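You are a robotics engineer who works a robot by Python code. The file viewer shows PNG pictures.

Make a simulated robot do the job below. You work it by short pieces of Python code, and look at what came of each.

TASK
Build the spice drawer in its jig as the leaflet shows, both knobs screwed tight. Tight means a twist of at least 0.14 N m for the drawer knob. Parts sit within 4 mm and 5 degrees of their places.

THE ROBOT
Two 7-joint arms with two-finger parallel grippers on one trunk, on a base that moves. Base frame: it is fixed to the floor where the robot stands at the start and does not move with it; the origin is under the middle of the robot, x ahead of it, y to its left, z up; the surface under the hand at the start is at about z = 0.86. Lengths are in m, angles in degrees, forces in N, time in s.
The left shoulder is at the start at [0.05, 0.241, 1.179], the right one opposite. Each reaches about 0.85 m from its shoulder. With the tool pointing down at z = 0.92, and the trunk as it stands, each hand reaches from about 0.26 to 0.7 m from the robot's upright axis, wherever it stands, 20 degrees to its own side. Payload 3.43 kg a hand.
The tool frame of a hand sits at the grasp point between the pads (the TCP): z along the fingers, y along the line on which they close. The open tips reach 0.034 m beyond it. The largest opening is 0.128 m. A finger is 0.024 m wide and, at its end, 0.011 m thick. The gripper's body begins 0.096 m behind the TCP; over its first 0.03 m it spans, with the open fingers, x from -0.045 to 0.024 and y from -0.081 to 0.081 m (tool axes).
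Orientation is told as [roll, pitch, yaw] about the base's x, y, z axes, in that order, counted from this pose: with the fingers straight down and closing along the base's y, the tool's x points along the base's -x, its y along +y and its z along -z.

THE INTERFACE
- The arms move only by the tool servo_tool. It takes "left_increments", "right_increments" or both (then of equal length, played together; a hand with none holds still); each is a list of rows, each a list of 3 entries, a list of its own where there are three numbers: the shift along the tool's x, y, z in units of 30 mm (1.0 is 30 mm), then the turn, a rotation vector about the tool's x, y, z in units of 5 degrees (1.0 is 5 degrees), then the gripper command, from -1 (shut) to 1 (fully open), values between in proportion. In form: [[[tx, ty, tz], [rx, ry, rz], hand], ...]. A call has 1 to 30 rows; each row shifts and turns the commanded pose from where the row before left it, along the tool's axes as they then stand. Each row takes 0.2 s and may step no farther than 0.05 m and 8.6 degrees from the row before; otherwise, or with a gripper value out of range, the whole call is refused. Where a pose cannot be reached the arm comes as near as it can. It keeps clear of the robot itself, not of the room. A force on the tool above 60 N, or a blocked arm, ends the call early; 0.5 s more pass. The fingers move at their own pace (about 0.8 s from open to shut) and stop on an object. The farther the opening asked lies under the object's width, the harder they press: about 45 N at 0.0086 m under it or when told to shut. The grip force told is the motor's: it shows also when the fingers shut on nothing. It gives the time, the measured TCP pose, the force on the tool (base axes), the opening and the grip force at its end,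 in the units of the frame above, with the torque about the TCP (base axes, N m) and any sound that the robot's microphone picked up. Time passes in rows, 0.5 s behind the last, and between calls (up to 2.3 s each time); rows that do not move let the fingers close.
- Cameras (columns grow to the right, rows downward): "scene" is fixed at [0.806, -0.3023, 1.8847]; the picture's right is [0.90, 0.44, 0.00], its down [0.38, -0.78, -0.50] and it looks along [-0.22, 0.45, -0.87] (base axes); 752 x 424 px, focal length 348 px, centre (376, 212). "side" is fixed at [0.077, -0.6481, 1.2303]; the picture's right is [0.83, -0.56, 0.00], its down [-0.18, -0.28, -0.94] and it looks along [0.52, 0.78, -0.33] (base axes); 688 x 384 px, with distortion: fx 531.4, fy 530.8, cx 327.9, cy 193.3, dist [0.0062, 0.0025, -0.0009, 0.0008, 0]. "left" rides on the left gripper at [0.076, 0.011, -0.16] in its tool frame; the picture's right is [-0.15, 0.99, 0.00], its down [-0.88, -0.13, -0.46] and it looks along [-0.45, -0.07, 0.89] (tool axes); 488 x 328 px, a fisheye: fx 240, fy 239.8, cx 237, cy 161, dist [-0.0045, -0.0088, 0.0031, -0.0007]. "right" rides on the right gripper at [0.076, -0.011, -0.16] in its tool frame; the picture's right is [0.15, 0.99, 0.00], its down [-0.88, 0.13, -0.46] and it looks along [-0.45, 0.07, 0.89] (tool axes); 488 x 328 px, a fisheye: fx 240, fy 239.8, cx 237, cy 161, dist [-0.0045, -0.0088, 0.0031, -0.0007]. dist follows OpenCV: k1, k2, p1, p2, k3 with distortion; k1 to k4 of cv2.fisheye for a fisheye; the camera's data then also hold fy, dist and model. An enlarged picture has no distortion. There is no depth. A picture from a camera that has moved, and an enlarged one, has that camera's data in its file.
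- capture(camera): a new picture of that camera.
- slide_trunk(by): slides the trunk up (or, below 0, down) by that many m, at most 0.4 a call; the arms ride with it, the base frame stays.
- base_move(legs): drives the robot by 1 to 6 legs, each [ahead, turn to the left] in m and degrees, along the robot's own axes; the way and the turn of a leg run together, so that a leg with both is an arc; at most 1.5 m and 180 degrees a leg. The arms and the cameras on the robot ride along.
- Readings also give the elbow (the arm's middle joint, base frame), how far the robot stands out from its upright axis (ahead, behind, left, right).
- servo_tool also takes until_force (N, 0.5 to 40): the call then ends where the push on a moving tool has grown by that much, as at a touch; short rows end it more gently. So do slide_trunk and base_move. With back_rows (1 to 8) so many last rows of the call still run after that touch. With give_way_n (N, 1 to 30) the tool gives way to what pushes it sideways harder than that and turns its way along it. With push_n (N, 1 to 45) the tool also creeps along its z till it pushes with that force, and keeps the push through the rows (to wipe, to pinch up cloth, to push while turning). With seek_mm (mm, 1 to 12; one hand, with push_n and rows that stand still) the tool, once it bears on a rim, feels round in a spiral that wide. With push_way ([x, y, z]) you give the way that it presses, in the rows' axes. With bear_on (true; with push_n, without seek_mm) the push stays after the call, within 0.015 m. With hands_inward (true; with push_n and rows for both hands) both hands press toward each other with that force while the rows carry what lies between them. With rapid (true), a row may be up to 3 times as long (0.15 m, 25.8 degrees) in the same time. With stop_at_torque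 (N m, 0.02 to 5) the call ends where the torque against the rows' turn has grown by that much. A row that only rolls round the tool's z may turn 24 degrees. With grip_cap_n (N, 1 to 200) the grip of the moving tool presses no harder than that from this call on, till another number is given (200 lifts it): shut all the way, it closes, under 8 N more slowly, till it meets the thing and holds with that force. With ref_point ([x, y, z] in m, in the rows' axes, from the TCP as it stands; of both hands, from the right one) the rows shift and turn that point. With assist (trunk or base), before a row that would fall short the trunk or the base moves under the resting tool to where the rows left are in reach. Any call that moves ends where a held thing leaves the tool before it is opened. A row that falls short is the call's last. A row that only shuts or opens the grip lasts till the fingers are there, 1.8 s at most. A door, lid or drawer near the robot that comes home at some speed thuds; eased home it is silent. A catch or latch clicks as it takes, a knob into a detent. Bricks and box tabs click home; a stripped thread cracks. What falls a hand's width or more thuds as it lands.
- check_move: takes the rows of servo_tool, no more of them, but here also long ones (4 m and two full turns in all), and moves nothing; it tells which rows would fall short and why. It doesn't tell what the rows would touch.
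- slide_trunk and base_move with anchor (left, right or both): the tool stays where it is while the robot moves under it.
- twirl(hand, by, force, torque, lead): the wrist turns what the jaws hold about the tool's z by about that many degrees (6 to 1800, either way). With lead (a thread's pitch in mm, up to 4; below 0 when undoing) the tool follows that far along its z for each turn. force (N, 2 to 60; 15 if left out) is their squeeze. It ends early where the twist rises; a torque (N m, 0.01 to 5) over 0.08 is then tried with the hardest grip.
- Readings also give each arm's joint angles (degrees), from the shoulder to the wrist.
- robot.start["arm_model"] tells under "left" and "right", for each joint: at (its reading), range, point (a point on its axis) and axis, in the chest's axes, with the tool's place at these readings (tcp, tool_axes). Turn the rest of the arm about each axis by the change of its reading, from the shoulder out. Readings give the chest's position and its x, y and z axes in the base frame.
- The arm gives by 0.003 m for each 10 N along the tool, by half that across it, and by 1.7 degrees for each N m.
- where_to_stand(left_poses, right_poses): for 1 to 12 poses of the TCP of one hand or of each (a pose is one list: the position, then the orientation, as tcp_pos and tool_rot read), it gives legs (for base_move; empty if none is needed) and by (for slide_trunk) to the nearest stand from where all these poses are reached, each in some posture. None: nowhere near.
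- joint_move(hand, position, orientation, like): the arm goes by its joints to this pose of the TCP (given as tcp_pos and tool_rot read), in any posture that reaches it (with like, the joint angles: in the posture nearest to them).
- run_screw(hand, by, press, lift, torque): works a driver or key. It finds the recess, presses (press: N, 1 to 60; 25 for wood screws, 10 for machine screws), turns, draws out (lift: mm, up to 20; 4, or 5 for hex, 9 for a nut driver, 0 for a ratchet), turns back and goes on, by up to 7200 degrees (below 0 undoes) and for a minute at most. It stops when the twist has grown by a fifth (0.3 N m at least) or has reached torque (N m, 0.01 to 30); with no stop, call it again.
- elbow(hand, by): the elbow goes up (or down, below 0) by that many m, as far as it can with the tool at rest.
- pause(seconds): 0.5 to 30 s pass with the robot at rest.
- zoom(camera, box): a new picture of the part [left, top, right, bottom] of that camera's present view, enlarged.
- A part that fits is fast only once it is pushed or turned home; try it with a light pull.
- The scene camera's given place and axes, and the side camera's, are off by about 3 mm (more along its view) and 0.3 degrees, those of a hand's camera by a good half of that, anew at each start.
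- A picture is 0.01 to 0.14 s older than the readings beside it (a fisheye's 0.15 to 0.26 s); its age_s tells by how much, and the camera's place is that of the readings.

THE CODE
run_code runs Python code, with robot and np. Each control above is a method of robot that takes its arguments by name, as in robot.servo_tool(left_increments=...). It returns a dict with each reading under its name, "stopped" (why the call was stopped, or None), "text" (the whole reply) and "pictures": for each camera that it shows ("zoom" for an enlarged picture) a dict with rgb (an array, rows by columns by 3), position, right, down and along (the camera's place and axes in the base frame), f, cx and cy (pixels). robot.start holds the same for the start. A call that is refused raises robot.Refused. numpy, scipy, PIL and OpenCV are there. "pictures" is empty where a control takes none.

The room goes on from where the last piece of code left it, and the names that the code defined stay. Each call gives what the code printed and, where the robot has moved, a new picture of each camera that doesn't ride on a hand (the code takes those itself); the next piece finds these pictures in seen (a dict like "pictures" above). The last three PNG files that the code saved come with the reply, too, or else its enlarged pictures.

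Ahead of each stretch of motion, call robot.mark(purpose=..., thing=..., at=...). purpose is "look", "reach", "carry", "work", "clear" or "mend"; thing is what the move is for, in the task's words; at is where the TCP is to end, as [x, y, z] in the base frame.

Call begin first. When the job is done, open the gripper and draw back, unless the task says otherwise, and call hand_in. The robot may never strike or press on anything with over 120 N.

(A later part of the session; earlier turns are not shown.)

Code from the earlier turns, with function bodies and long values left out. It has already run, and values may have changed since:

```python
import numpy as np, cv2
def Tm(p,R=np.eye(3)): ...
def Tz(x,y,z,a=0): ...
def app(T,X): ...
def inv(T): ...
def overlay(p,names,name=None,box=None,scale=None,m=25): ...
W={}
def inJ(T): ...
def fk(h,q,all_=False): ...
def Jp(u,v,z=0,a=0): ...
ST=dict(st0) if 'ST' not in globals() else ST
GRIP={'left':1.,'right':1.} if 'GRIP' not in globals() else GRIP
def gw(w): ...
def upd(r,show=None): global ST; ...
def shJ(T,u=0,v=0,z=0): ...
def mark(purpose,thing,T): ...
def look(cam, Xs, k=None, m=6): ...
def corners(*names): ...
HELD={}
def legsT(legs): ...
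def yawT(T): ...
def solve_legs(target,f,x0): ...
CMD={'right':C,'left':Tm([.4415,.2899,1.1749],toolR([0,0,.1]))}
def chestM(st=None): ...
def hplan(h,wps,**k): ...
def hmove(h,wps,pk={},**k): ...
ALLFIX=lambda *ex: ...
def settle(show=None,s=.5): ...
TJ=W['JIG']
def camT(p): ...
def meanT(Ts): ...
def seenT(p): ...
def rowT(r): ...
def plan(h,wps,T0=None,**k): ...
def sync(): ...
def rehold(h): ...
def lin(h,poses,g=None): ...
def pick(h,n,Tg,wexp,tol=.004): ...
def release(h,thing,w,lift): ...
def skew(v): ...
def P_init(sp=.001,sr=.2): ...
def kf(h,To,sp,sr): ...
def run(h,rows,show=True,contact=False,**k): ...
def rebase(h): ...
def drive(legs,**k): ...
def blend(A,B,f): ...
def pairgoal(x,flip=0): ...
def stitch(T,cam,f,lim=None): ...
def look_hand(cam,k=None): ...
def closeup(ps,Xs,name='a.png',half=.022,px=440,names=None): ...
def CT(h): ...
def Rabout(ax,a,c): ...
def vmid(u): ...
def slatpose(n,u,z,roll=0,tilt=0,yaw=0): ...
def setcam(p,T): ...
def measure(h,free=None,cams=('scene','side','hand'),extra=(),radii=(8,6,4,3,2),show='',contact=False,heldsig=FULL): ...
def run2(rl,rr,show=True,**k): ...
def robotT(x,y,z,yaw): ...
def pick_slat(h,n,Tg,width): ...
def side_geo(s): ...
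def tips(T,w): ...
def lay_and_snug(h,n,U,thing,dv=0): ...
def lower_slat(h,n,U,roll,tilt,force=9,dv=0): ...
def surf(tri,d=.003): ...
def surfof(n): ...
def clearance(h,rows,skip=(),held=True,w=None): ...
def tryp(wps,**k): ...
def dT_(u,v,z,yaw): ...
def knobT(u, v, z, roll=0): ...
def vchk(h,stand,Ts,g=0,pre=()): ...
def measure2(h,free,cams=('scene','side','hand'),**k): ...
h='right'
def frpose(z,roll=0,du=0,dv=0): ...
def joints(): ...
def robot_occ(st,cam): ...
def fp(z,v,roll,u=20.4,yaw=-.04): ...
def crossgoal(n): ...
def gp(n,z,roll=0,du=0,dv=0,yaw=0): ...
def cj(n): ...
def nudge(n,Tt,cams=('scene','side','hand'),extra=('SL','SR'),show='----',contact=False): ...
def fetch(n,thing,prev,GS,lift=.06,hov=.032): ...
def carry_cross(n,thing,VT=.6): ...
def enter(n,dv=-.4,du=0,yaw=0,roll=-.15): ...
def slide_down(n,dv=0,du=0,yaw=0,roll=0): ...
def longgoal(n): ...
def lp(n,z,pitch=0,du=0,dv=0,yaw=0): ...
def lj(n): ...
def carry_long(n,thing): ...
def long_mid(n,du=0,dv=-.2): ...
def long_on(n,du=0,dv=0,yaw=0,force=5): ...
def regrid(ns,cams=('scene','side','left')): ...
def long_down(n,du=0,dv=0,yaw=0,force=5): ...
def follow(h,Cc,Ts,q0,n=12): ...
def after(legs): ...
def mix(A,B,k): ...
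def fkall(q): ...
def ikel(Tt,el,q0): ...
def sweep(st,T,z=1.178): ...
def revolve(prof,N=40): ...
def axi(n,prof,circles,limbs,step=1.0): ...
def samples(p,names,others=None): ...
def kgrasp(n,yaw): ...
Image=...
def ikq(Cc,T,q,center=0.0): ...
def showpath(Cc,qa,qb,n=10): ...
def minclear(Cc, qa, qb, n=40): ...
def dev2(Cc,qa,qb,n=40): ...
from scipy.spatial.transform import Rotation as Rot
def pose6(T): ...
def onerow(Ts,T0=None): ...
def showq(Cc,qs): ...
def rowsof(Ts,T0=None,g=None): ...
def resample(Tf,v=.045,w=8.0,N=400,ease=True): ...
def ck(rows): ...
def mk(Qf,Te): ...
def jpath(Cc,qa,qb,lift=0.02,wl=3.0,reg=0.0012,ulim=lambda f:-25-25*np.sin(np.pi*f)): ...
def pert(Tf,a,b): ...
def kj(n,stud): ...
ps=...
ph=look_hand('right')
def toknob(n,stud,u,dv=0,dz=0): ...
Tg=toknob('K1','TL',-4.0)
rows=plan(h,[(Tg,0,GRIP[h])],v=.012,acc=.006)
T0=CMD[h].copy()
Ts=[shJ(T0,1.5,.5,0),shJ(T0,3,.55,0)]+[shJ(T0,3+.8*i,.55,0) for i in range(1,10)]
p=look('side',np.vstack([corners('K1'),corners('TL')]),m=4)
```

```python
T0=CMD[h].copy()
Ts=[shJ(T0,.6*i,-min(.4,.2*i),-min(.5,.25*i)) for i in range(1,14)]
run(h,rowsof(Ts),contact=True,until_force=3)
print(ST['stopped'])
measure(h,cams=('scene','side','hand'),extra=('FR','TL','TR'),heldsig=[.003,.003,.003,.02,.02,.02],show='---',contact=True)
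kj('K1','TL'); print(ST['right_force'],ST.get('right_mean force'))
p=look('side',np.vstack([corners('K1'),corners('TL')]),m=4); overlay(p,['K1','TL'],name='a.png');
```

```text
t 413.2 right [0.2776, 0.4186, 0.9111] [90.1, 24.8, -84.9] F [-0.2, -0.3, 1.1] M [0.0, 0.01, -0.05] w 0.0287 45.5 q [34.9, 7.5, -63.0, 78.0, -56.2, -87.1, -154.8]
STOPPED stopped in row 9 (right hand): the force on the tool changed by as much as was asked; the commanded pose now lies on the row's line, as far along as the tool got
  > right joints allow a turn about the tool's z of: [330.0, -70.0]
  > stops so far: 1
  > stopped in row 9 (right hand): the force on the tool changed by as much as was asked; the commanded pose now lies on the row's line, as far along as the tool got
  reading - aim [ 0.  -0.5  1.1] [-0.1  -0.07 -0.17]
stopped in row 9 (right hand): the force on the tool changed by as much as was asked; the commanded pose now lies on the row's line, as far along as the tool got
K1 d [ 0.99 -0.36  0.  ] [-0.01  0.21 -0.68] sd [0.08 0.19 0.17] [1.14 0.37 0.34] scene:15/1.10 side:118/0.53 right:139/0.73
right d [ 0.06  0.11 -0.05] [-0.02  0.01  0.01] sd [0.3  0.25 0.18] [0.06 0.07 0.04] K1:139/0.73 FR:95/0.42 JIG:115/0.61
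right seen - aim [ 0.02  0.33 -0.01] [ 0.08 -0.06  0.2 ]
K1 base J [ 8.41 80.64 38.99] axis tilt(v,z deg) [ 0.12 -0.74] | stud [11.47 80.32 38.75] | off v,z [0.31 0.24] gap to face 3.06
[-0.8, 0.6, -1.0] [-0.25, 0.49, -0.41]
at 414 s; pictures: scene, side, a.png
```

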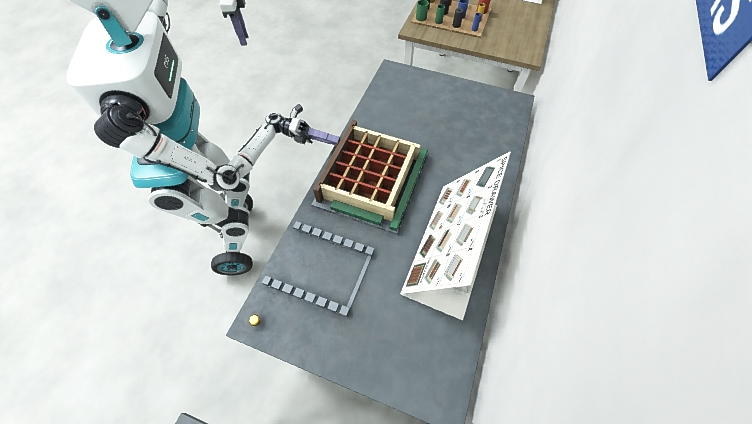

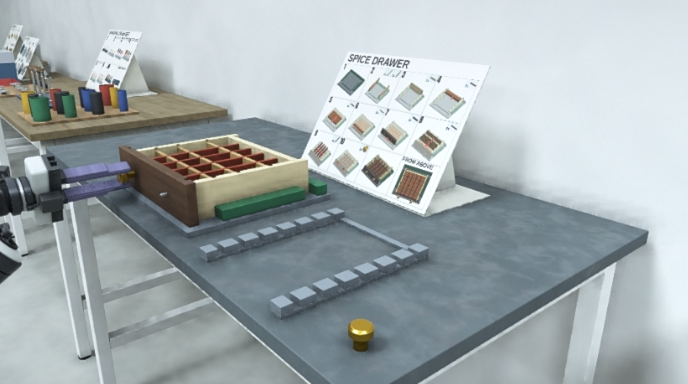

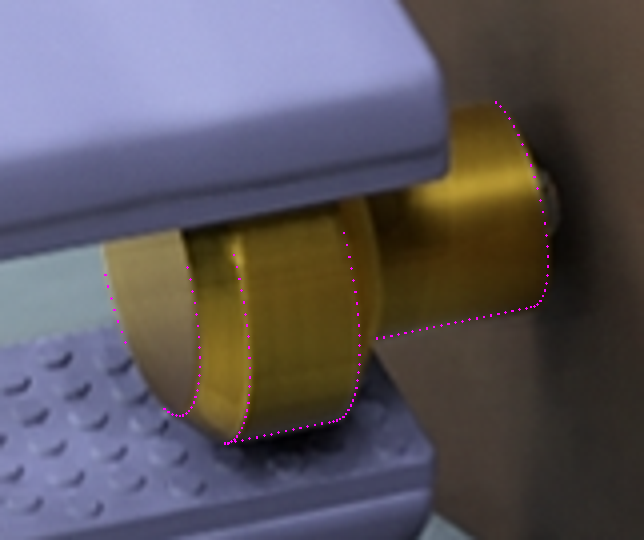

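```python
def rollrows(total,step=20,ecc=(.0003,0.),pitch=0.0,g=None):
    n=int(np.ceil(abs(total)/step)); a=total/n
    A=Tm(np.array([ecc[0],ecc[1],0.])); D_=A@Tz(0,0,pitch*a/360/1000,a)@inv(A)
    return [[[float(x) for x in D_[:3,3]/.03],[0.,0.,a/5],float(GRIP[h] if g is None else g)] for i in range(n)]
rows=rollrows(320,ecc=(0,0))
print(rows[0],ck(rows))
mark('work','first knob',CMD[h])
try:
    run(h,rows,contact=True,push_n=4,stop_at_torque=.12)
except robot.Refused as e: print('REF',e)
print(ST['stopped'])
measure(h,cams=('scene','side','hand'),extra=('FR','TL','TR'),heldsig=[.003,.003,.003,.02,.02,.02],show='---',contact=True)
kj('K1','TL'); print(ST['right_force'],ST.get('right_mean force'),ST['right_ft_torque'])
p=look('side',np.vstack([corners('K1'),corners('TL')]),m=8); overlay(p,['K1','TL','FR'],name='a.png');
```

```text
[[0.0, 0.0, 0.0], [0.0, 0.0, 4.0], -1.0] every row is in reach
t 417.5 right [0.2788, 0.4212, 0.9111] [90.1, -14.9, -85.3] F [-2.7, -1.3, -0.6] M [-0.03, 0.11, 0.02] w 0.0283 45.1 q [18.4, -7.9, -33.5, 77.4, -83.2, -65.3, 157.5]
  > right joints allow a turn about the tool's z of: [0.0, -360.0]
  > stops so far: 1
  reading - aim [1.43 1.98 1.1 ] [ 0.2  -0.08 -0.51]
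None
K1 d [0.87 0.44 0.9 ] [-0.03  0.44 -0.58] sd [0.07 0.17 0.12] [1.14 0.29 0.3 ] scene:18/0.38 side:192/0.69 right:152/0.52
right d [-0.17 -0.03  0.03] [-0.01 -0.06 -0.  ] sd [0.28 0.28 0.16] [0.06 0.07 0.04] K1:152/0.52 FR:63/0.32 JIG:92/0.25
right seen - aim [0.58 1.14 0.85] [ 0.31 -0.11 -0.05]
K1 base J [ 9.32 80.97 38.78] axis tilt(v,z deg) [ 0.18 -0.29] | stud [11.47 80.32 38.75] | off v,z [0.64 0.03] gap to face 2.16
[-2.3, -1.6, -0.7] [-2.35, -1.29, -0.29] [-0.06, 0.09, 0.01]
at 418 s; pictures: scene, side, a.png
```

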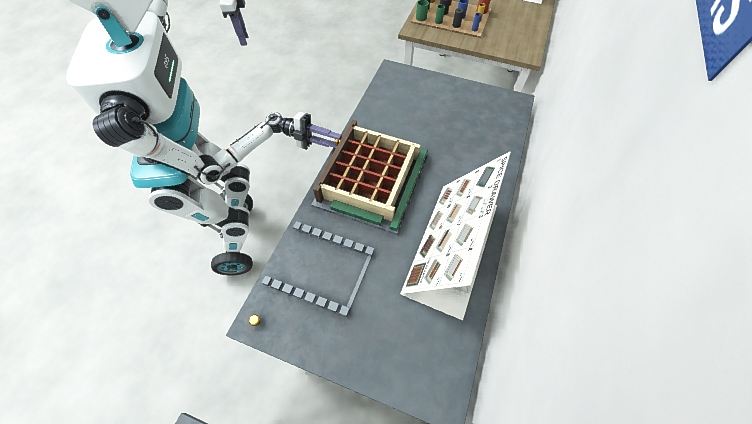

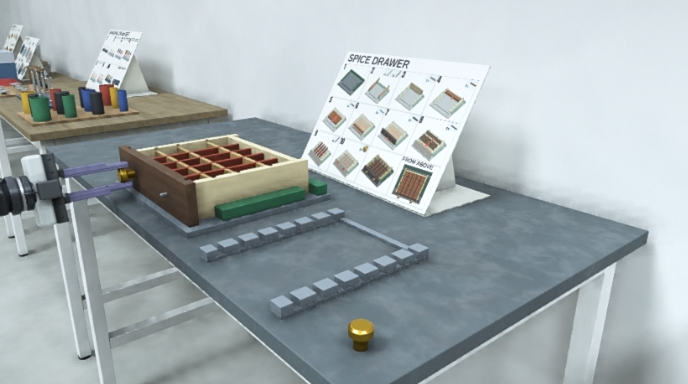

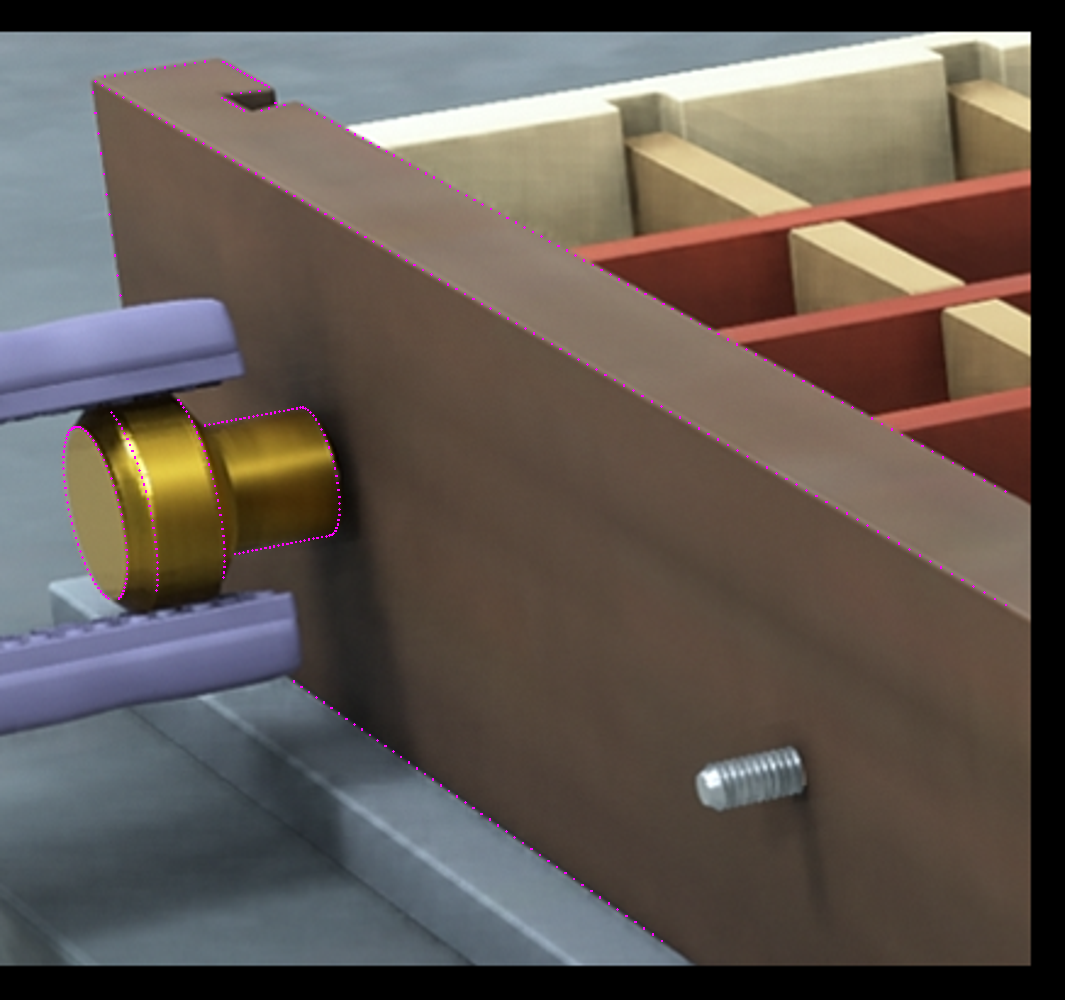

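```python
mark('work','first knob',shJ(CMD[h],2.2,0,0))
r=robot.twirl(hand='right',by=1100,lead=1,torque=.22)
upd(r,h); print('\n'.join(l for l in r['text'].split('\n') if not l.startswith('left')))
```

```text
t 487.9 right [0.2809, 0.4208, 0.9107] [-90.0, 27.3, 95.5] F [0.2, 0.9, 0.1] M [0.04, -0.01, -0.01] w 0.0453 0.0 q [30.8, 5.0, -55.9, 77.8, -61.8, -81.9, -29.7]
STOPPED the twist at the wrist rose to the torque asked for
  > stops so far: 1
  > fingers rolled: 754.0
  > strokes: 7
  > stopped: the twist at the wrist rose to the torque asked for
time: 487.9
right_tcp_pos: [0.2809, 0.4208, 0.9107]
right_tool_rot: [-90.0, 27.3, 95.5]
right_force: [0.2, 0.9, 0.1]
right_mean force: [0.14, 0.25, -0.3]
right_ft_torque: [0.04, -0.01, -0.01]
right_grip_width: 0.0453
right_gripper_force: 0.0
right_joint angles: [30.8, 5.0, -55.9, 77.8, -61.8, -81.9, -29.7]
right_elbow: [0.0239, 0.0983, 0.9147]
trunk travel left (down, up): [-0.349, 0.052]
robot x, y, heading: [-0.3027, 0.1757, 35.1]
stands out: [0.658, 0.28, 0.594, 0.321]
chest position: [-0.3005, 0.1779, 1.1768]
chest axes: [[0.8158, 0.5784, 0.0], [-0.5784, 0.8158, 0.0], [0.0, 0.0, 1.0]]
stops so far: 1
fingers rolled: 754.0
strokes: 7
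stopped: the twist at the wrist rose to the torque asked for
at 488 s; pictures: scene, side
```

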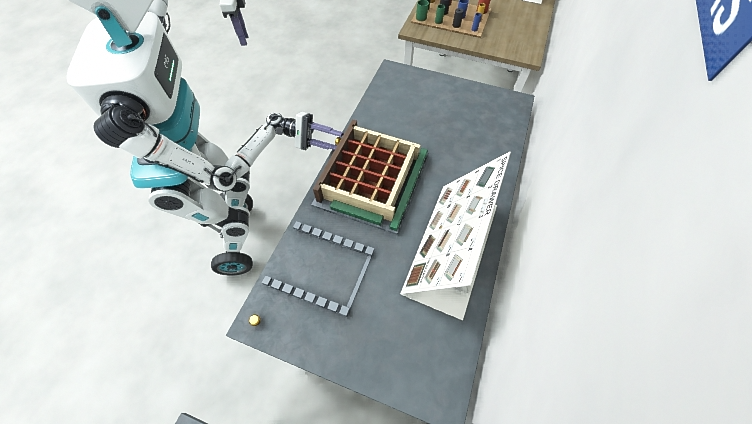

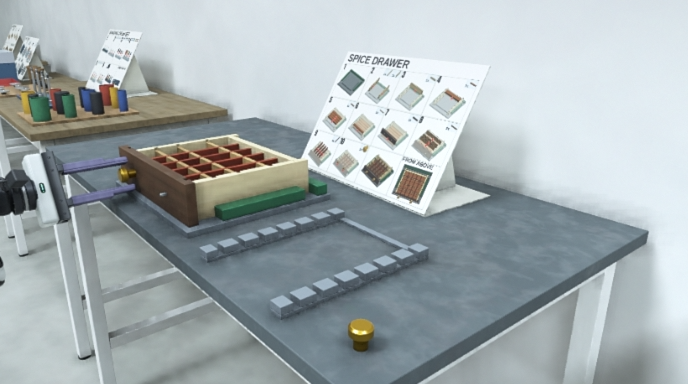

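```python
HELD.pop(h,None); GRIP[h]=gw(ST['right_grip_width']); rebase(h)
W['K1']=shJ(W['K1'],2.1,-.5,0)
measure(h,free={'K1':[.002,.002,.002,.02,.02,.02],'FR':[.001,.001,.001,.005,.005,.005]},cams=('scene','side','hand'),extra=('K1','FR','TR'),show='---')
kj('K1','TL'); print(inJ(W['FR']))
p=look('side',np.vstack([corners('K1'),corners('TL')]),m=8); overlay(p,['K1','FR'],name='a.png');
Image.fromarray(look_hand('right')['rgb']).save('b.png')
print(inJ(CMD[h]))
```

```text
K1 d [-0.2   0.19  0.29] [-0.02  0.4  -0.27] sd [0.08 0.23 0.14] [1.14 0.3  0.32] scene:17/0.76 side:216/0.91 right:170/0.45
FR d [-0.31  0.63 -0.02] [ 0.02  0.01 -0.12] sd [0.08 0.08 0.04] [0.01 0.07 0.02] scene:367/0.40 side:432/0.50 right:154/0.70
right d [0.19 0.48 2.04] [0.1  0.08 0.  ] sd [0.31 0.32 0.27] [0.06 0.07 0.03] K1:170/0.45 FR:154/0.70 SR:1/0.50 JIG:154/0.84
right seen - aim [-1.55  0.58 -0.4 ] [-0.    0.44  0.19]
FR to goal [ 0.21  1.18 -0.02] [ 0.02  0.01 -0.12]
K1 base J [11.23 80.68 39.07] axis tilt(v,z deg) [0.45 0.11] | stud [11.47 80.32 38.75] | off v,z [0.35 0.33] gap to face 0.24
(array([20.69,  0.95,  0.08]), array([ 0.02,  0.01, -0.15]))
(array([-32.54,  80.78,  38.9 ]), array([-90.3 , -27.3 , -89.34]))
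at 488 s; pictures: scene, side, a.png, b.png
```

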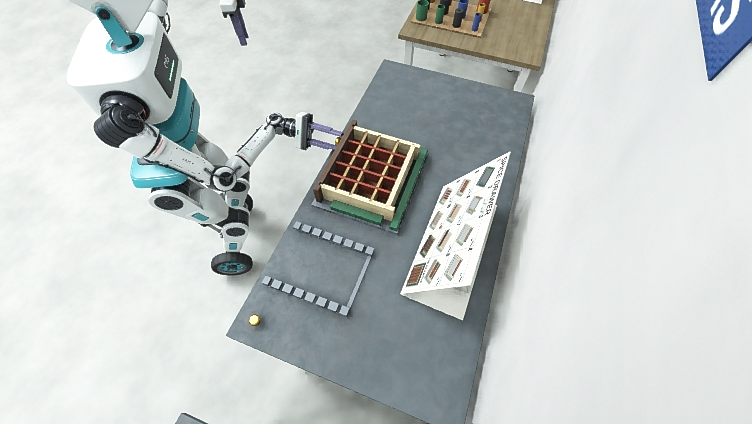

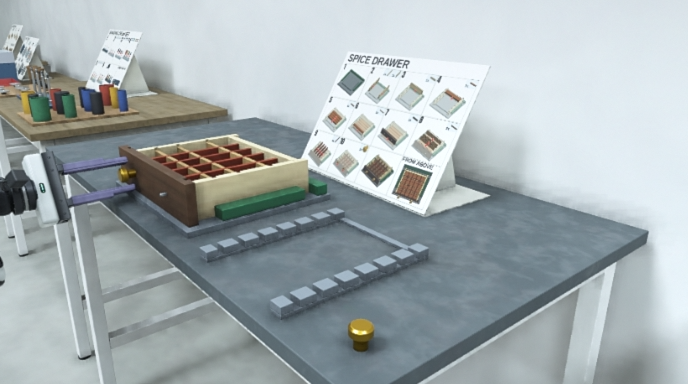

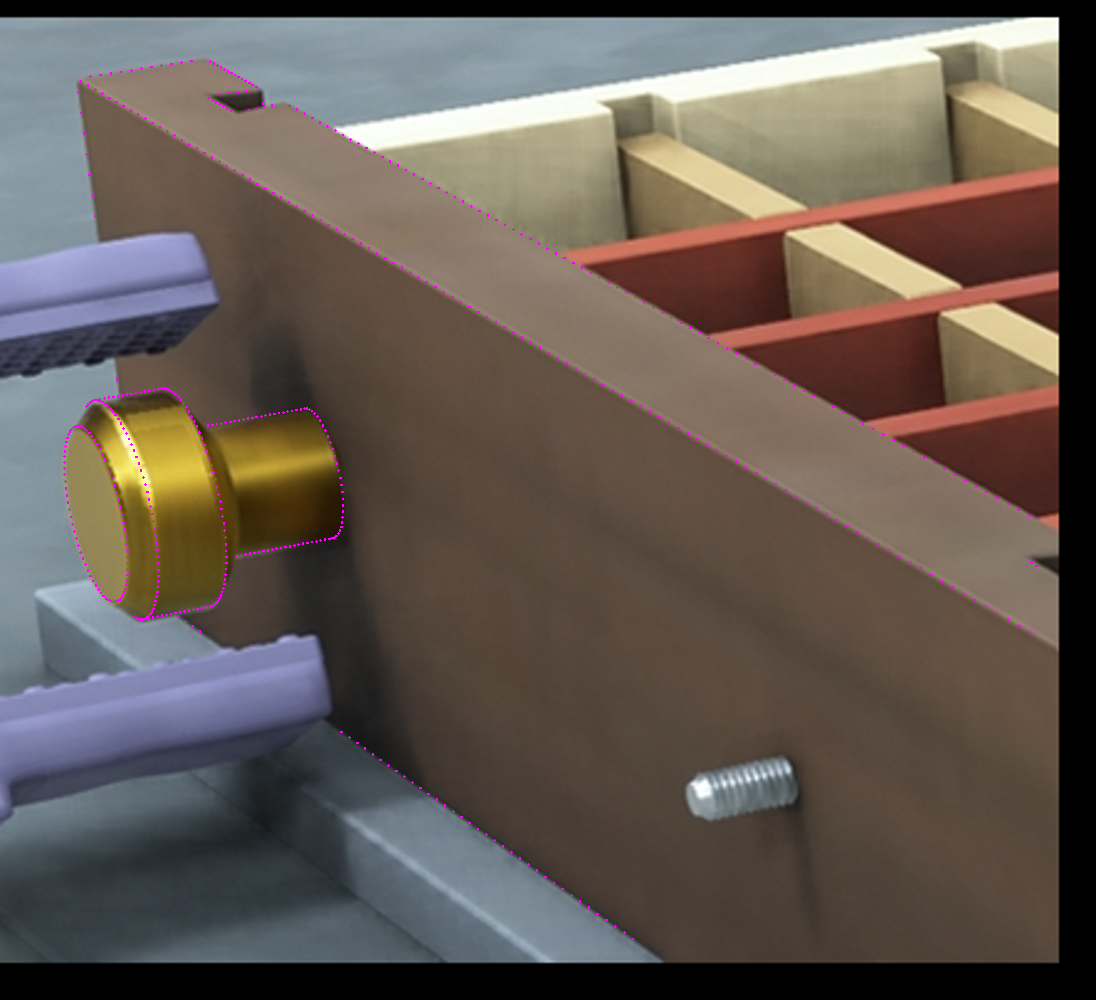

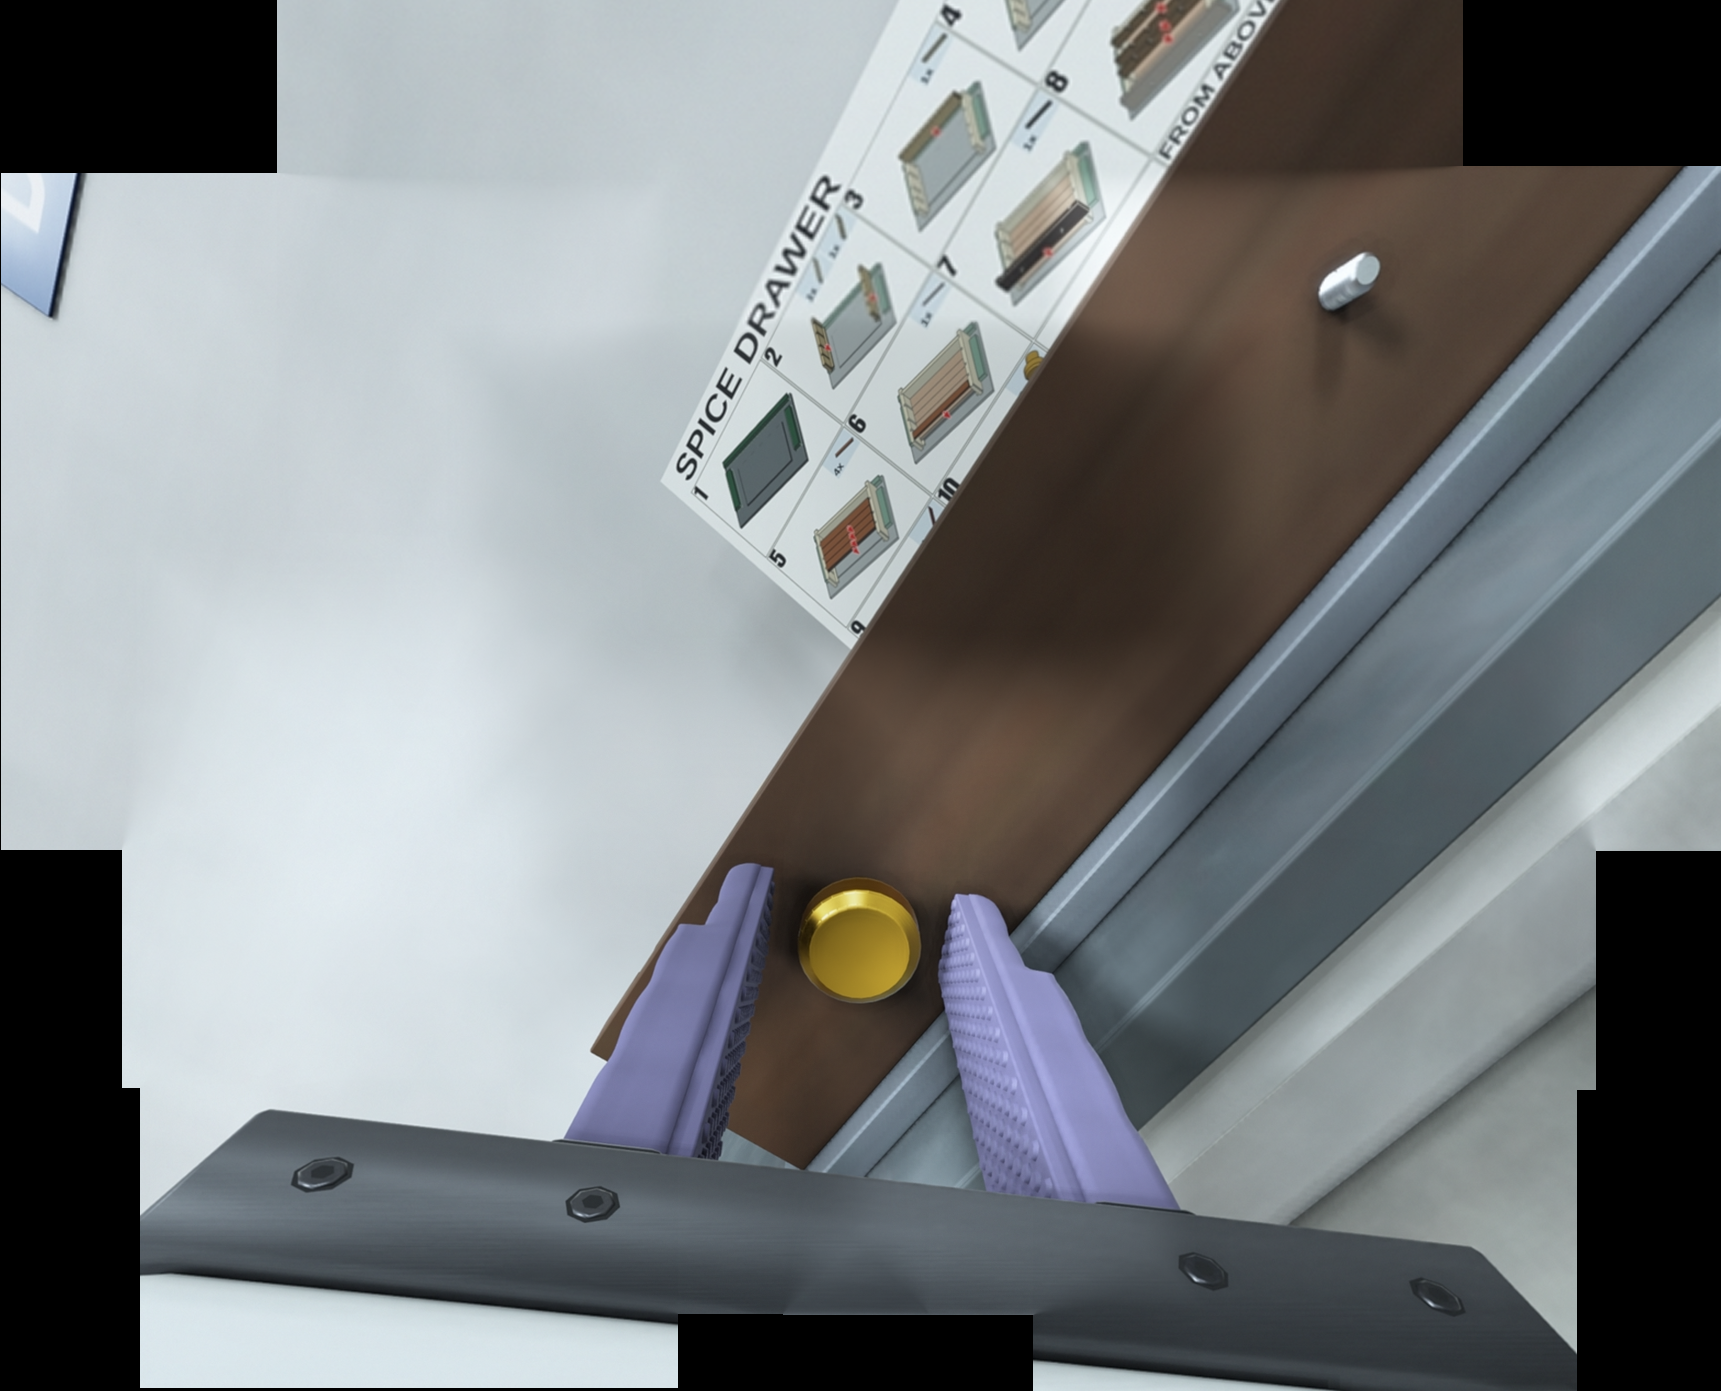

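```python
# studs ride with the front
dFR=W['FR']@inv(Jp(20.94,0.29,0.1,-0.03)) if False else None
A=Jp(20.94,.29,.1,-.03); print(inJ(A))
M_=W['FR']@inv(A)
W['TL']=M_@W['TL']; W['TR']=M_@W['TR']; print(inJ(W['TL'])[0],inJ(W['TR'])[0])
measure(h,free={'K2':[.002,.002,.0005,0,0,0]},cams=('scene','side'),extra=('K2',),show='--'); print(inJ(W['K2']))
Cc=chestM(); qa=np.array(ST['right_joint angles'],float)
for yaw in (0,45,90,135,180,-135,-90,-45):
    Tg=kgrasp('K2',yaw)
    o=ikq(Cc,Tg,np.array([60,80,-80,60,90,-80,0],float),center=0.05)
    print(yaw,np.round(o[0]),round(o[1],4),np.round(app(inv(TJ),app(Cc,o[2][3]))*1000))
```

```text
(array([20.94,  0.29,  0.1 ]), array([ 0.  ,  0.  , -0.03]))
[11.39 80.99 38.77] [ 11.03 -79.02  38.68]
K2 d [ 0.01  0.02 -0.01] [0. 0. 0.] sd [0.06 0.08 0.07] [0. 0. 0.] scene:117/0.67 side:204/0.75
(array([  24.62, -586.15,  -12.27]), array([ 0. ,  0. , -5.1]))
0 [ 65.  84. -68.  48.  90. -86.  -6.] 0.0 [-271. -533.  290.]
45 [ 65.  84. -68.  48.  90. -86. -51.] 0.0 [-271. -533.  290.]
90 [ 65.  84. -68.  48.  90. -86. -96.] 0.0 [-271. -533.  290.]
135 [  65.   84.  -68.   48.   90.  -86. -141.] 0.0 [-271. -533.  290.]
180 [  64.   84.  -67.   48.   90.  -86. -171.] 0.0805 [-271. -533.  290.]
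-135 [ 65.  84. -69.  48.  90. -86. 129.] 0.0 [-270. -533.  290.]
-90 [ 65.  84. -69.  48.  90. -86.  84.] 0.0 [-270. -533.  290.]
-45 [ 65.  84. -68.  48.  90. -86.  39.] 0.0 [-270. -533.  290.]
at 488 s; pictures: 2734_zoom.png, 2735_zoom.png
```

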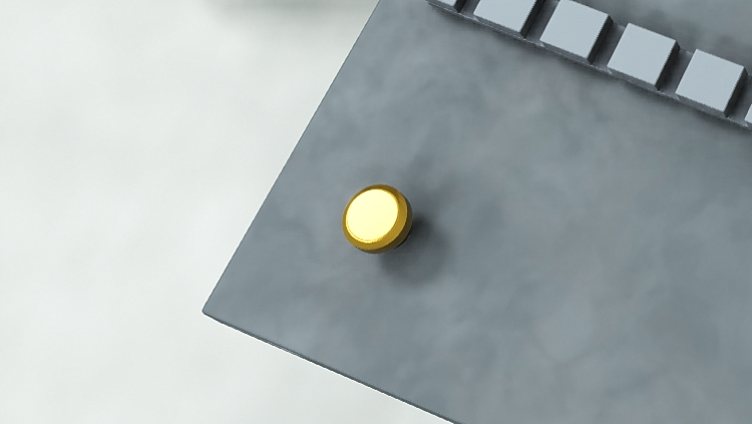

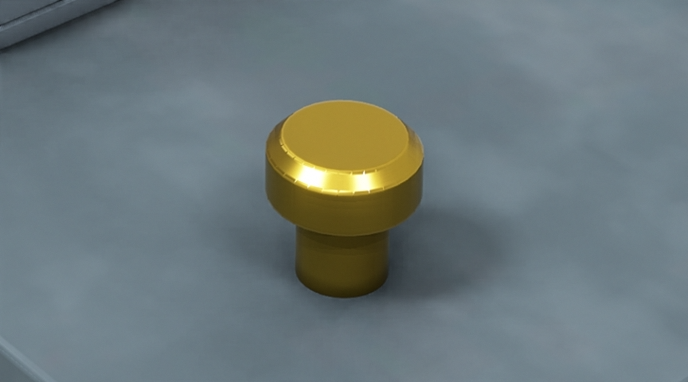

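```python
n='K2'; YK=90
Tg=kgrasp('K2',YK); Th=shJ(Tg,0,0,28)
Tr=shJ(CMD[h],-48,-8,6)
Ta=shJ(Tg,-6,8,75)
qr=np.array(ikq(Cc,Tr,qa)[0]); qt=np.array(ikq(Cc,Ta,np.array([65,84,-68,48,90,-90,-96],float),center=.02)[0])
showq(Cc,[qr+(qt-qr)*f for f in np.linspace(0,1,7)])
def mid(f,u,v,z):
    T=Cc@fk(h,qr+(qt-qr)*f); T[:3,3]=Jp(u,v,z)[:3,3]; return T
g=gw(.046)
wps=[(Tr,.018,g),(mid(.33,-85,-130,85),.08,g),(mid(.66,-50,-370,112),.08,g),(Ta,.03,g),(Th,0,g)]
rows=plan(h,wps); print(len(rows),ck(rows)); clearance(h,rows,skip=())
T=CMD[h].copy()
for i,r_ in enumerate(rows):
    T=T@rowT(r_); print(i+1,np.round(inJ(T)[0]),np.round(TJ[:3,:3].T@T[:3,2],2),round(r_[2],2))
```

```text
[ 26   5 -58  87 -64 -88 -33] tcp [-81  73  45] z [ 1.    0.01 -0.  ] wr [-317   71   46] el [-335 -229   32] [ 197 -253 -274]
[ 34  19 -59  81 -40 -89 -44] tcp [ 22 -27 -17] z [ 0.96 -0.18 -0.2 ] wr [-205   16   30] el [-272 -275   64] [ 228 -324 -241]
[ 43  32 -60  75 -16 -91 -54] tcp [ 100 -171  -35] z [ 0.81 -0.45 -0.37] wr [-92 -64  51] el [-226 -326  112] [ 242 -391 -193]
[ 51  46 -61  70   9 -93 -64] tcp [ 129 -323  -18] z [ 0.54 -0.65 -0.53] wr [   1 -169  107] el [-203 -381  168] [ 234 -450 -137]
[ 59  59 -62  64  33 -95 -74] tcp [ 110 -450   16] z [ 0.22 -0.66 -0.72] wr [  58 -295  186] el [-205 -437  223] [ 205 -498  -82]
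[ 67  72 -63  58  58 -96 -84] tcp [  66 -533   57] z [ 0.   -0.42 -0.91] wr [  65 -435  271] el [-230 -490  271] [ 156 -531  -34]
[ 76  86 -64  52  82 -98 -94] tcp [  19 -578  108] z [ 0. -0. -1.] wr [  19 -578  344] el [-277 -538  304] [  91 -549   -2]
22 every row is in reach
  clear: finger-JIG 4@1, finger-K1 8@1, finger-TABLE 11@1, finger-FR 13@1, finger-K2 14@22, finger-TL 20@1
1 [-47.  78.  41.] [ 1.    0.01 -0.  ] -0.29
2 [-78.  66.  46.] [ 1.   -0.   -0.02] -0.28
3 [-81.  32.  53.] [ 0.99 -0.07 -0.1 ] -0.28
4 [-82.  -1.  59.] [ 0.98 -0.14 -0.17] -0.28
5 [-83. -34.  66.] [ 0.95 -0.22 -0.23] -0.28
6 [-83. -67.  72.] [ 0.91 -0.29 -0.29] -0.28
7 [ -83. -104.   79.] [ 0.86 -0.38 -0.35] -0.28
8 [ -81. -145.   86.] [ 0.79 -0.46 -0.41] -0.28
9 [ -76. -188.   91.] [ 0.71 -0.52 -0.47] -0.28
10 [ -70. -230.   96.] [ 0.61 -0.57 -0.54] -0.28
11 [ -64. -273.  101.] [ 0.5  -0.61 -0.61] -0.28
12 [ -58. -315.  106.] [ 0.39 -0.64 -0.66] -0.28
13 [ -49. -357.  109.] [ 0.29 -0.63 -0.72] -0.28
14 [ -39. -399.  110.] [ 0.21 -0.57 -0.79] -0.28
15 [ -28. -437.  111.] [ 0.15 -0.49 -0.86] -0.28
16 [ -17. -470.  110.] [ 0.1  -0.38 -0.92] -0.28
17 [  -6. -503.  109.] [ 0.07 -0.27 -0.96] -0.28
18 [   5. -536.  109.] [ 0.03 -0.15 -0.99] -0.28
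19 [  15. -566.  105.] [ 0.01 -0.05 -1.  ] -0.28
20 [  21. -582.   85.] [ 0. -0. -1.] -0.28
21 [  24. -585.   68.] [-0. -0. -1.] -0.28
22 [  25. -586.   61.] [-0. -0. -1.] -0.28
at 488 s; pictures: scene, side
```

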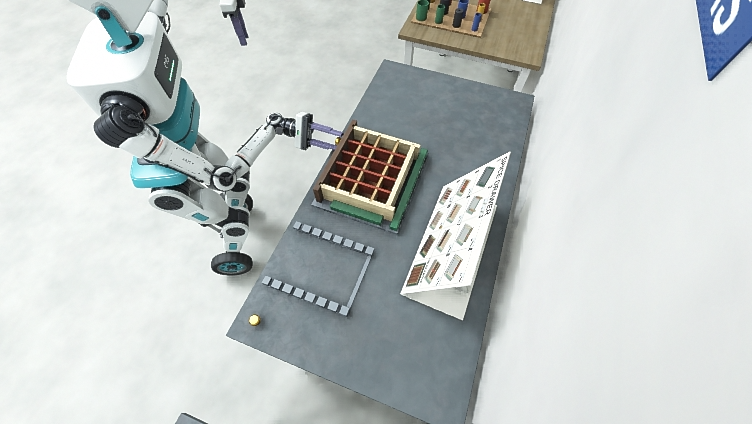

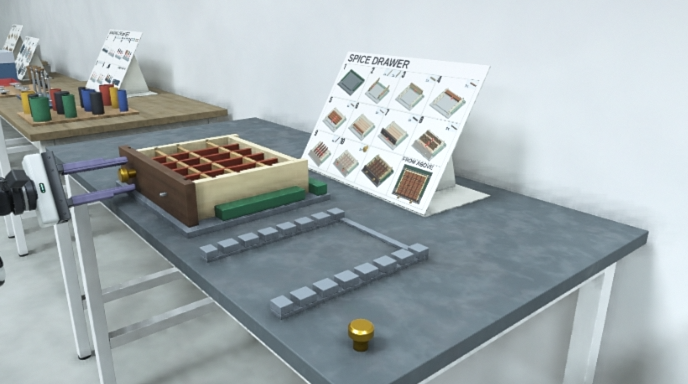

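```python
Tr=shJ(CMD[h],-48,-4,2)
for YK in (90,45,135,110):
    Tg=kgrasp('K2',YK); Th=shJ(Tg,0,0,28); Ta=shJ(Tg,-6,8,70)
    def mid(f,u,v,z):
        T=blend(Tr,Ta,f); T[:3,3]=Jp(u,v,z)[:3,3]; return T
    wps=[(Tr,.015,g),(mid(.3,-80,-130,80),.08,g),(mid(.66,-45,-370,108),.08,g),(Ta,.03,g),(Th,0,g)]
    rows=plan(h,wps); print(YK,round(np.degrees(Rot.from_matrix(Tr[:3,:3].T@Ta[:3,:3]).magnitude())),len(rows),ck(rows)[:200]); clearance(h,rows,skip=())
```

```text
90 93 20 every row is in reach
  clear: finger-JIG 4@1, finger-K1 8@1, finger-TABLE 10@1, finger-FR 13@1, finger-K2 14@20, finger-TL 20@1
45 110 20 every row is in reach
  clear: finger-JIG 4@1, finger-K1 8@1, finger-TABLE 10@1, finger-FR 13@1, finger-K2 14@20, finger-TL 20@1
135 91 20 every row is in reach
  clear: finger-JIG 4@1, finger-K1 8@1, finger-TABLE 10@1, finger-FR 13@1, finger-K2 14@20, finger-TL 20@1
110 90 20 every row is in reach
  clear: finger-JIG 4@1, finger-K1 8@1, finger-TABLE 10@1, finger-FR 13@1, finger-K2 14@20, finger-TL 20@1
at 488 s; pictures: scene, side
```

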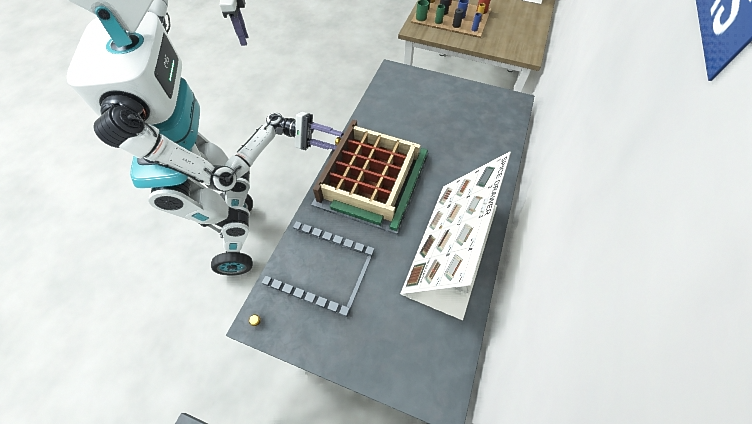

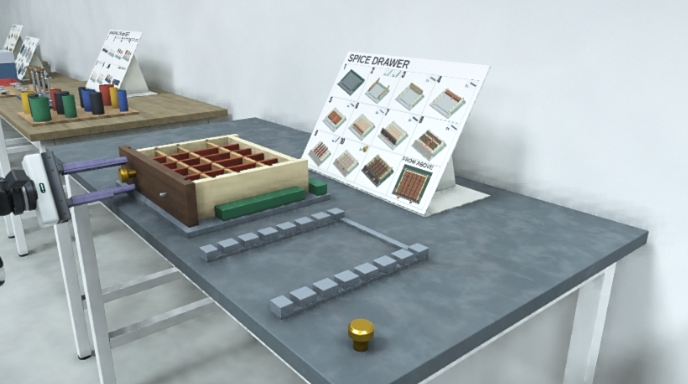

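```python
YK=120
Tg=kgrasp('K2',YK); Th=shJ(Tg,0,0,28); Ta=shJ(Tg,-6,8,70)
def mid(f,u,v,z):
    T=blend(Tr,Ta,f); T[:3,3]=Jp(u,v,z)[:3,3]; return T
wps=[(Tr,.015,g),(mid(.3,-80,-130,80),.08,g),(mid(.66,-45,-370,108),.08,g),(Ta,.03,g),(Th,0,g)]
rows=plan(h,wps)
back=[Tg,shJ(Tg,0,0,60),knobT(-75,-79,60,-50),knobT(-48,-79,38.7,-65),knobT(-34,-79,38.7,45),knobT(-34,-79,38.7,155),knobT(-34,-79,38.7,250)]
t=ck(rows+rowsof(back,T0=Th)); print(t)
if ck(rows).startswith('every'):
    mark('reach','second knob',Tg)
    run(h,rows)
    measure(h,free={'K2':[.002,.002,.0005,0,0,0]},cams=('scene','side','hand'),extra=('K2',),show='--a')
    print(inJ(W['K2'])[0],inJ(CMD[h]))
```

```text
every row is in reach
t 492.7 right [0.3963, -0.239, 0.9357] [0.0, 0.3, 125.1] F [-0.2, -0.2, -0.1] M [0.01, 0.01, -0.04] w 0.0453 0.1 q [-38.7, 101.4, 16.9, 48.4, 111.5, -79.5, -127.9]
  > right joints allow a turn about the tool's z of: [310.0, -40.0]
  > stops so far: 1
  reading - aim [ 0.21 -0.9   3.26] [-0.26 -0.15  0.  ]
no edges
no edges
no edges
K2 d [-0.04  0.04  0.01] [0. 0. 0.] sd [0.07 0.09 0.08] [0. 0. 0.] scene:72/0.82 side:125/0.57 right:167/0.76
right d [-0.85  1.12 -1.01] [0.05 0.04 0.  ] sd [0.43 0.42 0.62] [0.1  0.1  0.11] K2:167/0.76
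right seen - aim [ 0.61 -0.63  1.33] [-0.1  -0.22 -0.13]
[  24.58 -586.11  -12.25] (array([  24.95, -586.49,   64.05]), array([179.99,  -0.26, -59.99]))
at 493 s; pictures: scene, side, a.png
```

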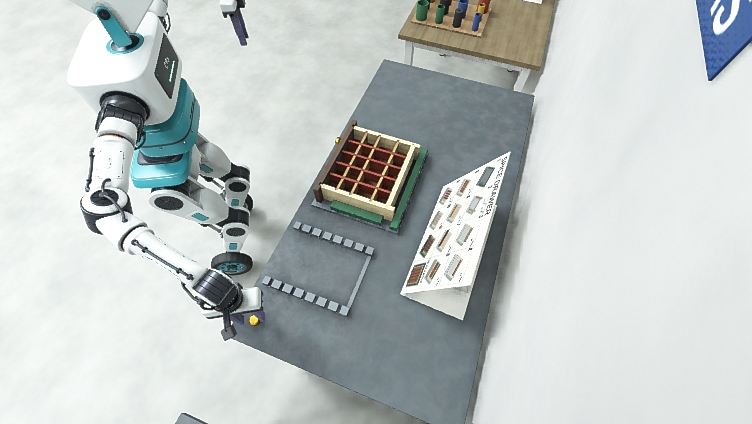

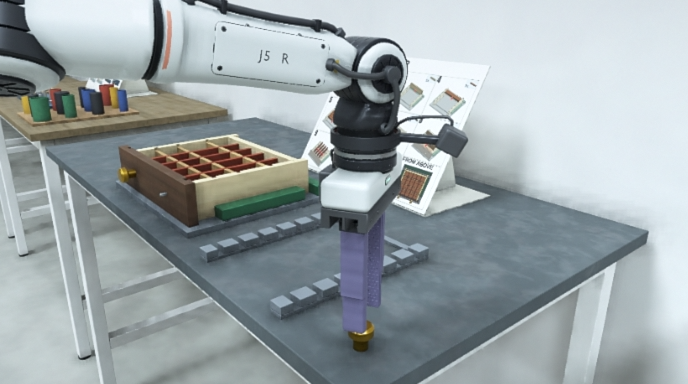

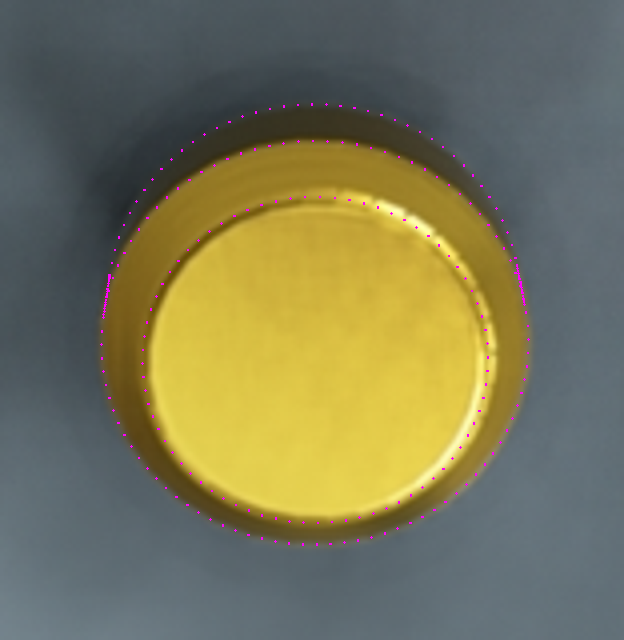

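```python
Tg=kgrasp('K2',YK)
pick(h,'K2',Tg,.030)
measure(h,cams=('scene','side','hand'),heldsig=[.002,.002,.0005,.01,.01,.0001],show='--a',contact=True)
print(HELD[h][0], np.round(HELD[h][1],4), inJ(W['K2']))
```

```text
t 495.4 right [0.3953, -0.2377, 0.9025] [-0.1, 0.0, 125.2] F [-0.9, 0.6, 0.5] M [0.0, 0.05, 0.01] w 0.0284 44.7 q [-46.9, 101.6, 18.3, 47.8, 116.3, -74.7, -129.0]
  > right joints allow a turn about the tool's z of: [310.0, -40.0]
  > stops so far: 1
  reading - aim [-0.64  0.44 -1.94] [ 0.05 -0.09  0.1 ]
grip 0.0284 True
no edges
no edges
no edges
K2 d [-0.04  0.58 -0.06] [ 0.6   0.19 -0.  ] sd [0.19 0.22 0.13] [0.35 0.34 0.01] scene:47/0.84 side:47/0.47 right:154/0.77
right d [-0.72 -0.36 -0.15] [0.   0.03 0.  ] sd [0.4  0.37 0.55] [0.11 0.11 0.11] K2:154/0.77
right seen - aim [-0.25  0.37  0.65] [ 0.26 -0.01 -0.13]
K2 [[ 0.575  -0.8181  0.0101 -0.0004]
 [-0.8182 -0.575   0.0028 -0.0003]
 [ 0.0035 -0.0099 -0.9999  0.0448]
 [ 0.      0.      0.      1.    ]] (array([  24.59, -585.53,  -12.32]), array([ 0.6 ,  0.19, -5.1 ]))
at 496 s; pictures: scene, side, a.png
```

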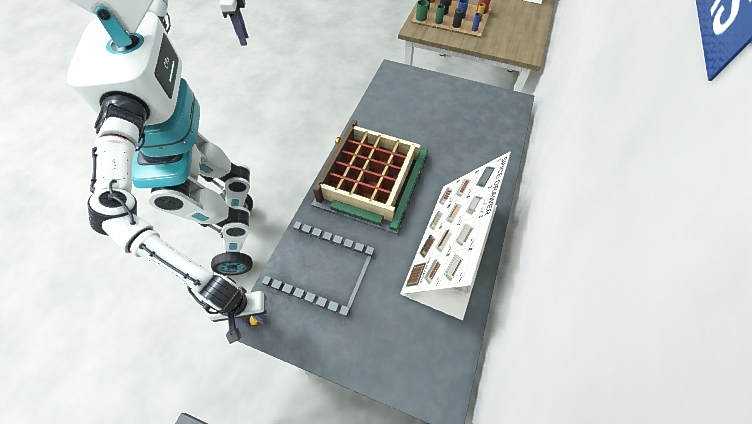

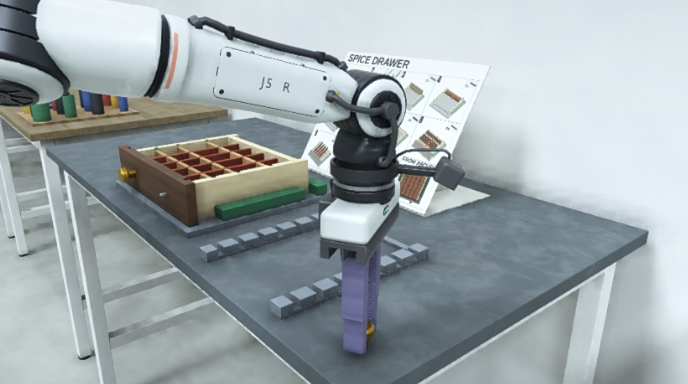

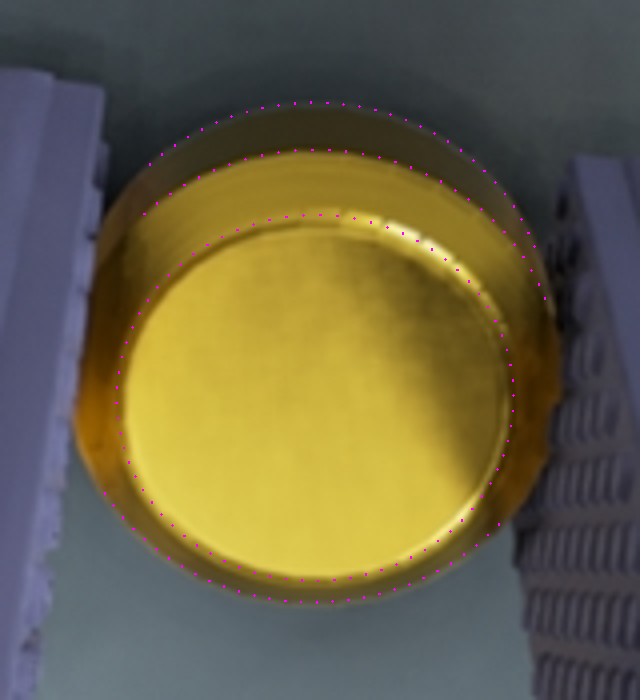

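```python
B=inJ(W['TR'])[0]
Te=knobT(-58,B[1],B[2],-65); Tb=shJ(Te,-22,-22,12)
Tl=shJ(CMD[h],-4,6,50)
def mid(f,u,v,z):
    T=blend(Tl,Tb,f); T[:3,3]=Jp(u,v,z)[:3,3]; return T
wps=[(Tl,.03,-1),(mid(.4,-45,-400,105),.08,-1),(mid(.78,-85,-210,80),.06,-1),(Tb,.02,-1),(Te,0,-1)]
rows=plan(h,wps); print(len(rows),ck(rows)[:300]); clearance(h,rows,skip=('K2',))
pr=[knobT(-36,B[1],B[2],-65),knobT(-36,B[1],B[2],45),knobT(-35,B[1],B[2],155),knobT(-34,B[1],B[2],250)]
print(ck(rows+rowsof(pr,T0=Te))[:300])
T=CMD[h].copy()
for i,r_ in enumerate(rows):
    T=T@rowT(r_); print(i+1,np.round(inJ(T)[0]),np.round(TJ[:3,:3].T@T[:3,2],2),round(r_[2],2))
print(np.round(ikq(chestM(),Te,np.array([12,29,-48,108,-61,-81,-157.]))[0]))
```

```text
22 right hand would fall short: row 15, 16, 17, 18, 19, 20, 22 (row 15: joint 1, 2 at its end (1 is at the shoulder); short by 0.015 m and 4.0 degrees; another posture of the arm reaches the last pose; with assist the robot looks for a place from which the rows are in reach)
  clear: part-TABLE 4@1, part-TR 12@22, finger-TABLE 14@1, part-FR 24@22, finger-TR 25@22, finger-JIG 26@22
right hand would fall short: row 15, 16, 17, 18, 19, 20, 21, 22, 23, 24, 25, 26 (row 15: joint 1, 2 at its end (1 is at the shoulder); short by 0.015 m and 4.0 degrees; another posture of the arm reaches the last pose; with assist the robot looks for a place from which the rows are in reach)
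1 [  23. -584.   48.] [ 0.  0. -1.] -1.0
2 [  17. -570.   79.] [ 0.02 -0.04 -1.  ] -1.0
3 [   7. -544.   87.] [ 0.08 -0.12 -0.99] -1.0
4 [  -2. -519.   90.] [ 0.14 -0.2  -0.97] -1.0
5 [ -11. -495.   93.] [ 0.2  -0.28 -0.94] -1.0
6 [ -20. -470.   96.] [ 0.28 -0.34 -0.9 ] -1.0
7 [ -28. -445.   99.] [ 0.35 -0.39 -0.85] -1.0
8 [ -37. -419.  100.] [ 0.43 -0.43 -0.8 ] -1.0
9 [ -44. -392.  100.] [ 0.51 -0.46 -0.73] -1.0
10 [ -52. -365.   99.] [ 0.58 -0.47 -0.66] -1.0
11 [ -58. -337.   97.] [ 0.65 -0.47 -0.59] -1.0
12 [ -64. -310.   93.] [ 0.72 -0.46 -0.52] -1.0
13 [ -70. -283.   90.] [ 0.79 -0.43 -0.44] -1.0
14 [ -75. -255.   86.] [ 0.84 -0.4  -0.36] -1.0
15 [ -80. -227.   81.] [ 0.89 -0.35 -0.29] -1.0
16 [ -82. -199.   76.] [ 0.93 -0.28 -0.21] -1.0
17 [ -83. -171.   69.] [ 0.97 -0.21 -0.15] -1.0
18 [ -82. -144.   62.] [ 0.99 -0.14 -0.08] -1.0
19 [ -81. -120.   56.] [ 1.   -0.06 -0.03] -1.0
20 [-74. -97.  48.] [ 1.   -0.01 -0.  ] -1.0
21 [-63. -84.  42.] [1. 0. 0.] -1.0
22 [-58. -79.  39.] [1. 0. 0.] -1.0
[  11.   28.  -49.  110.  -62.  -83. -159.]
at 496 s; pictures: scene, side
```

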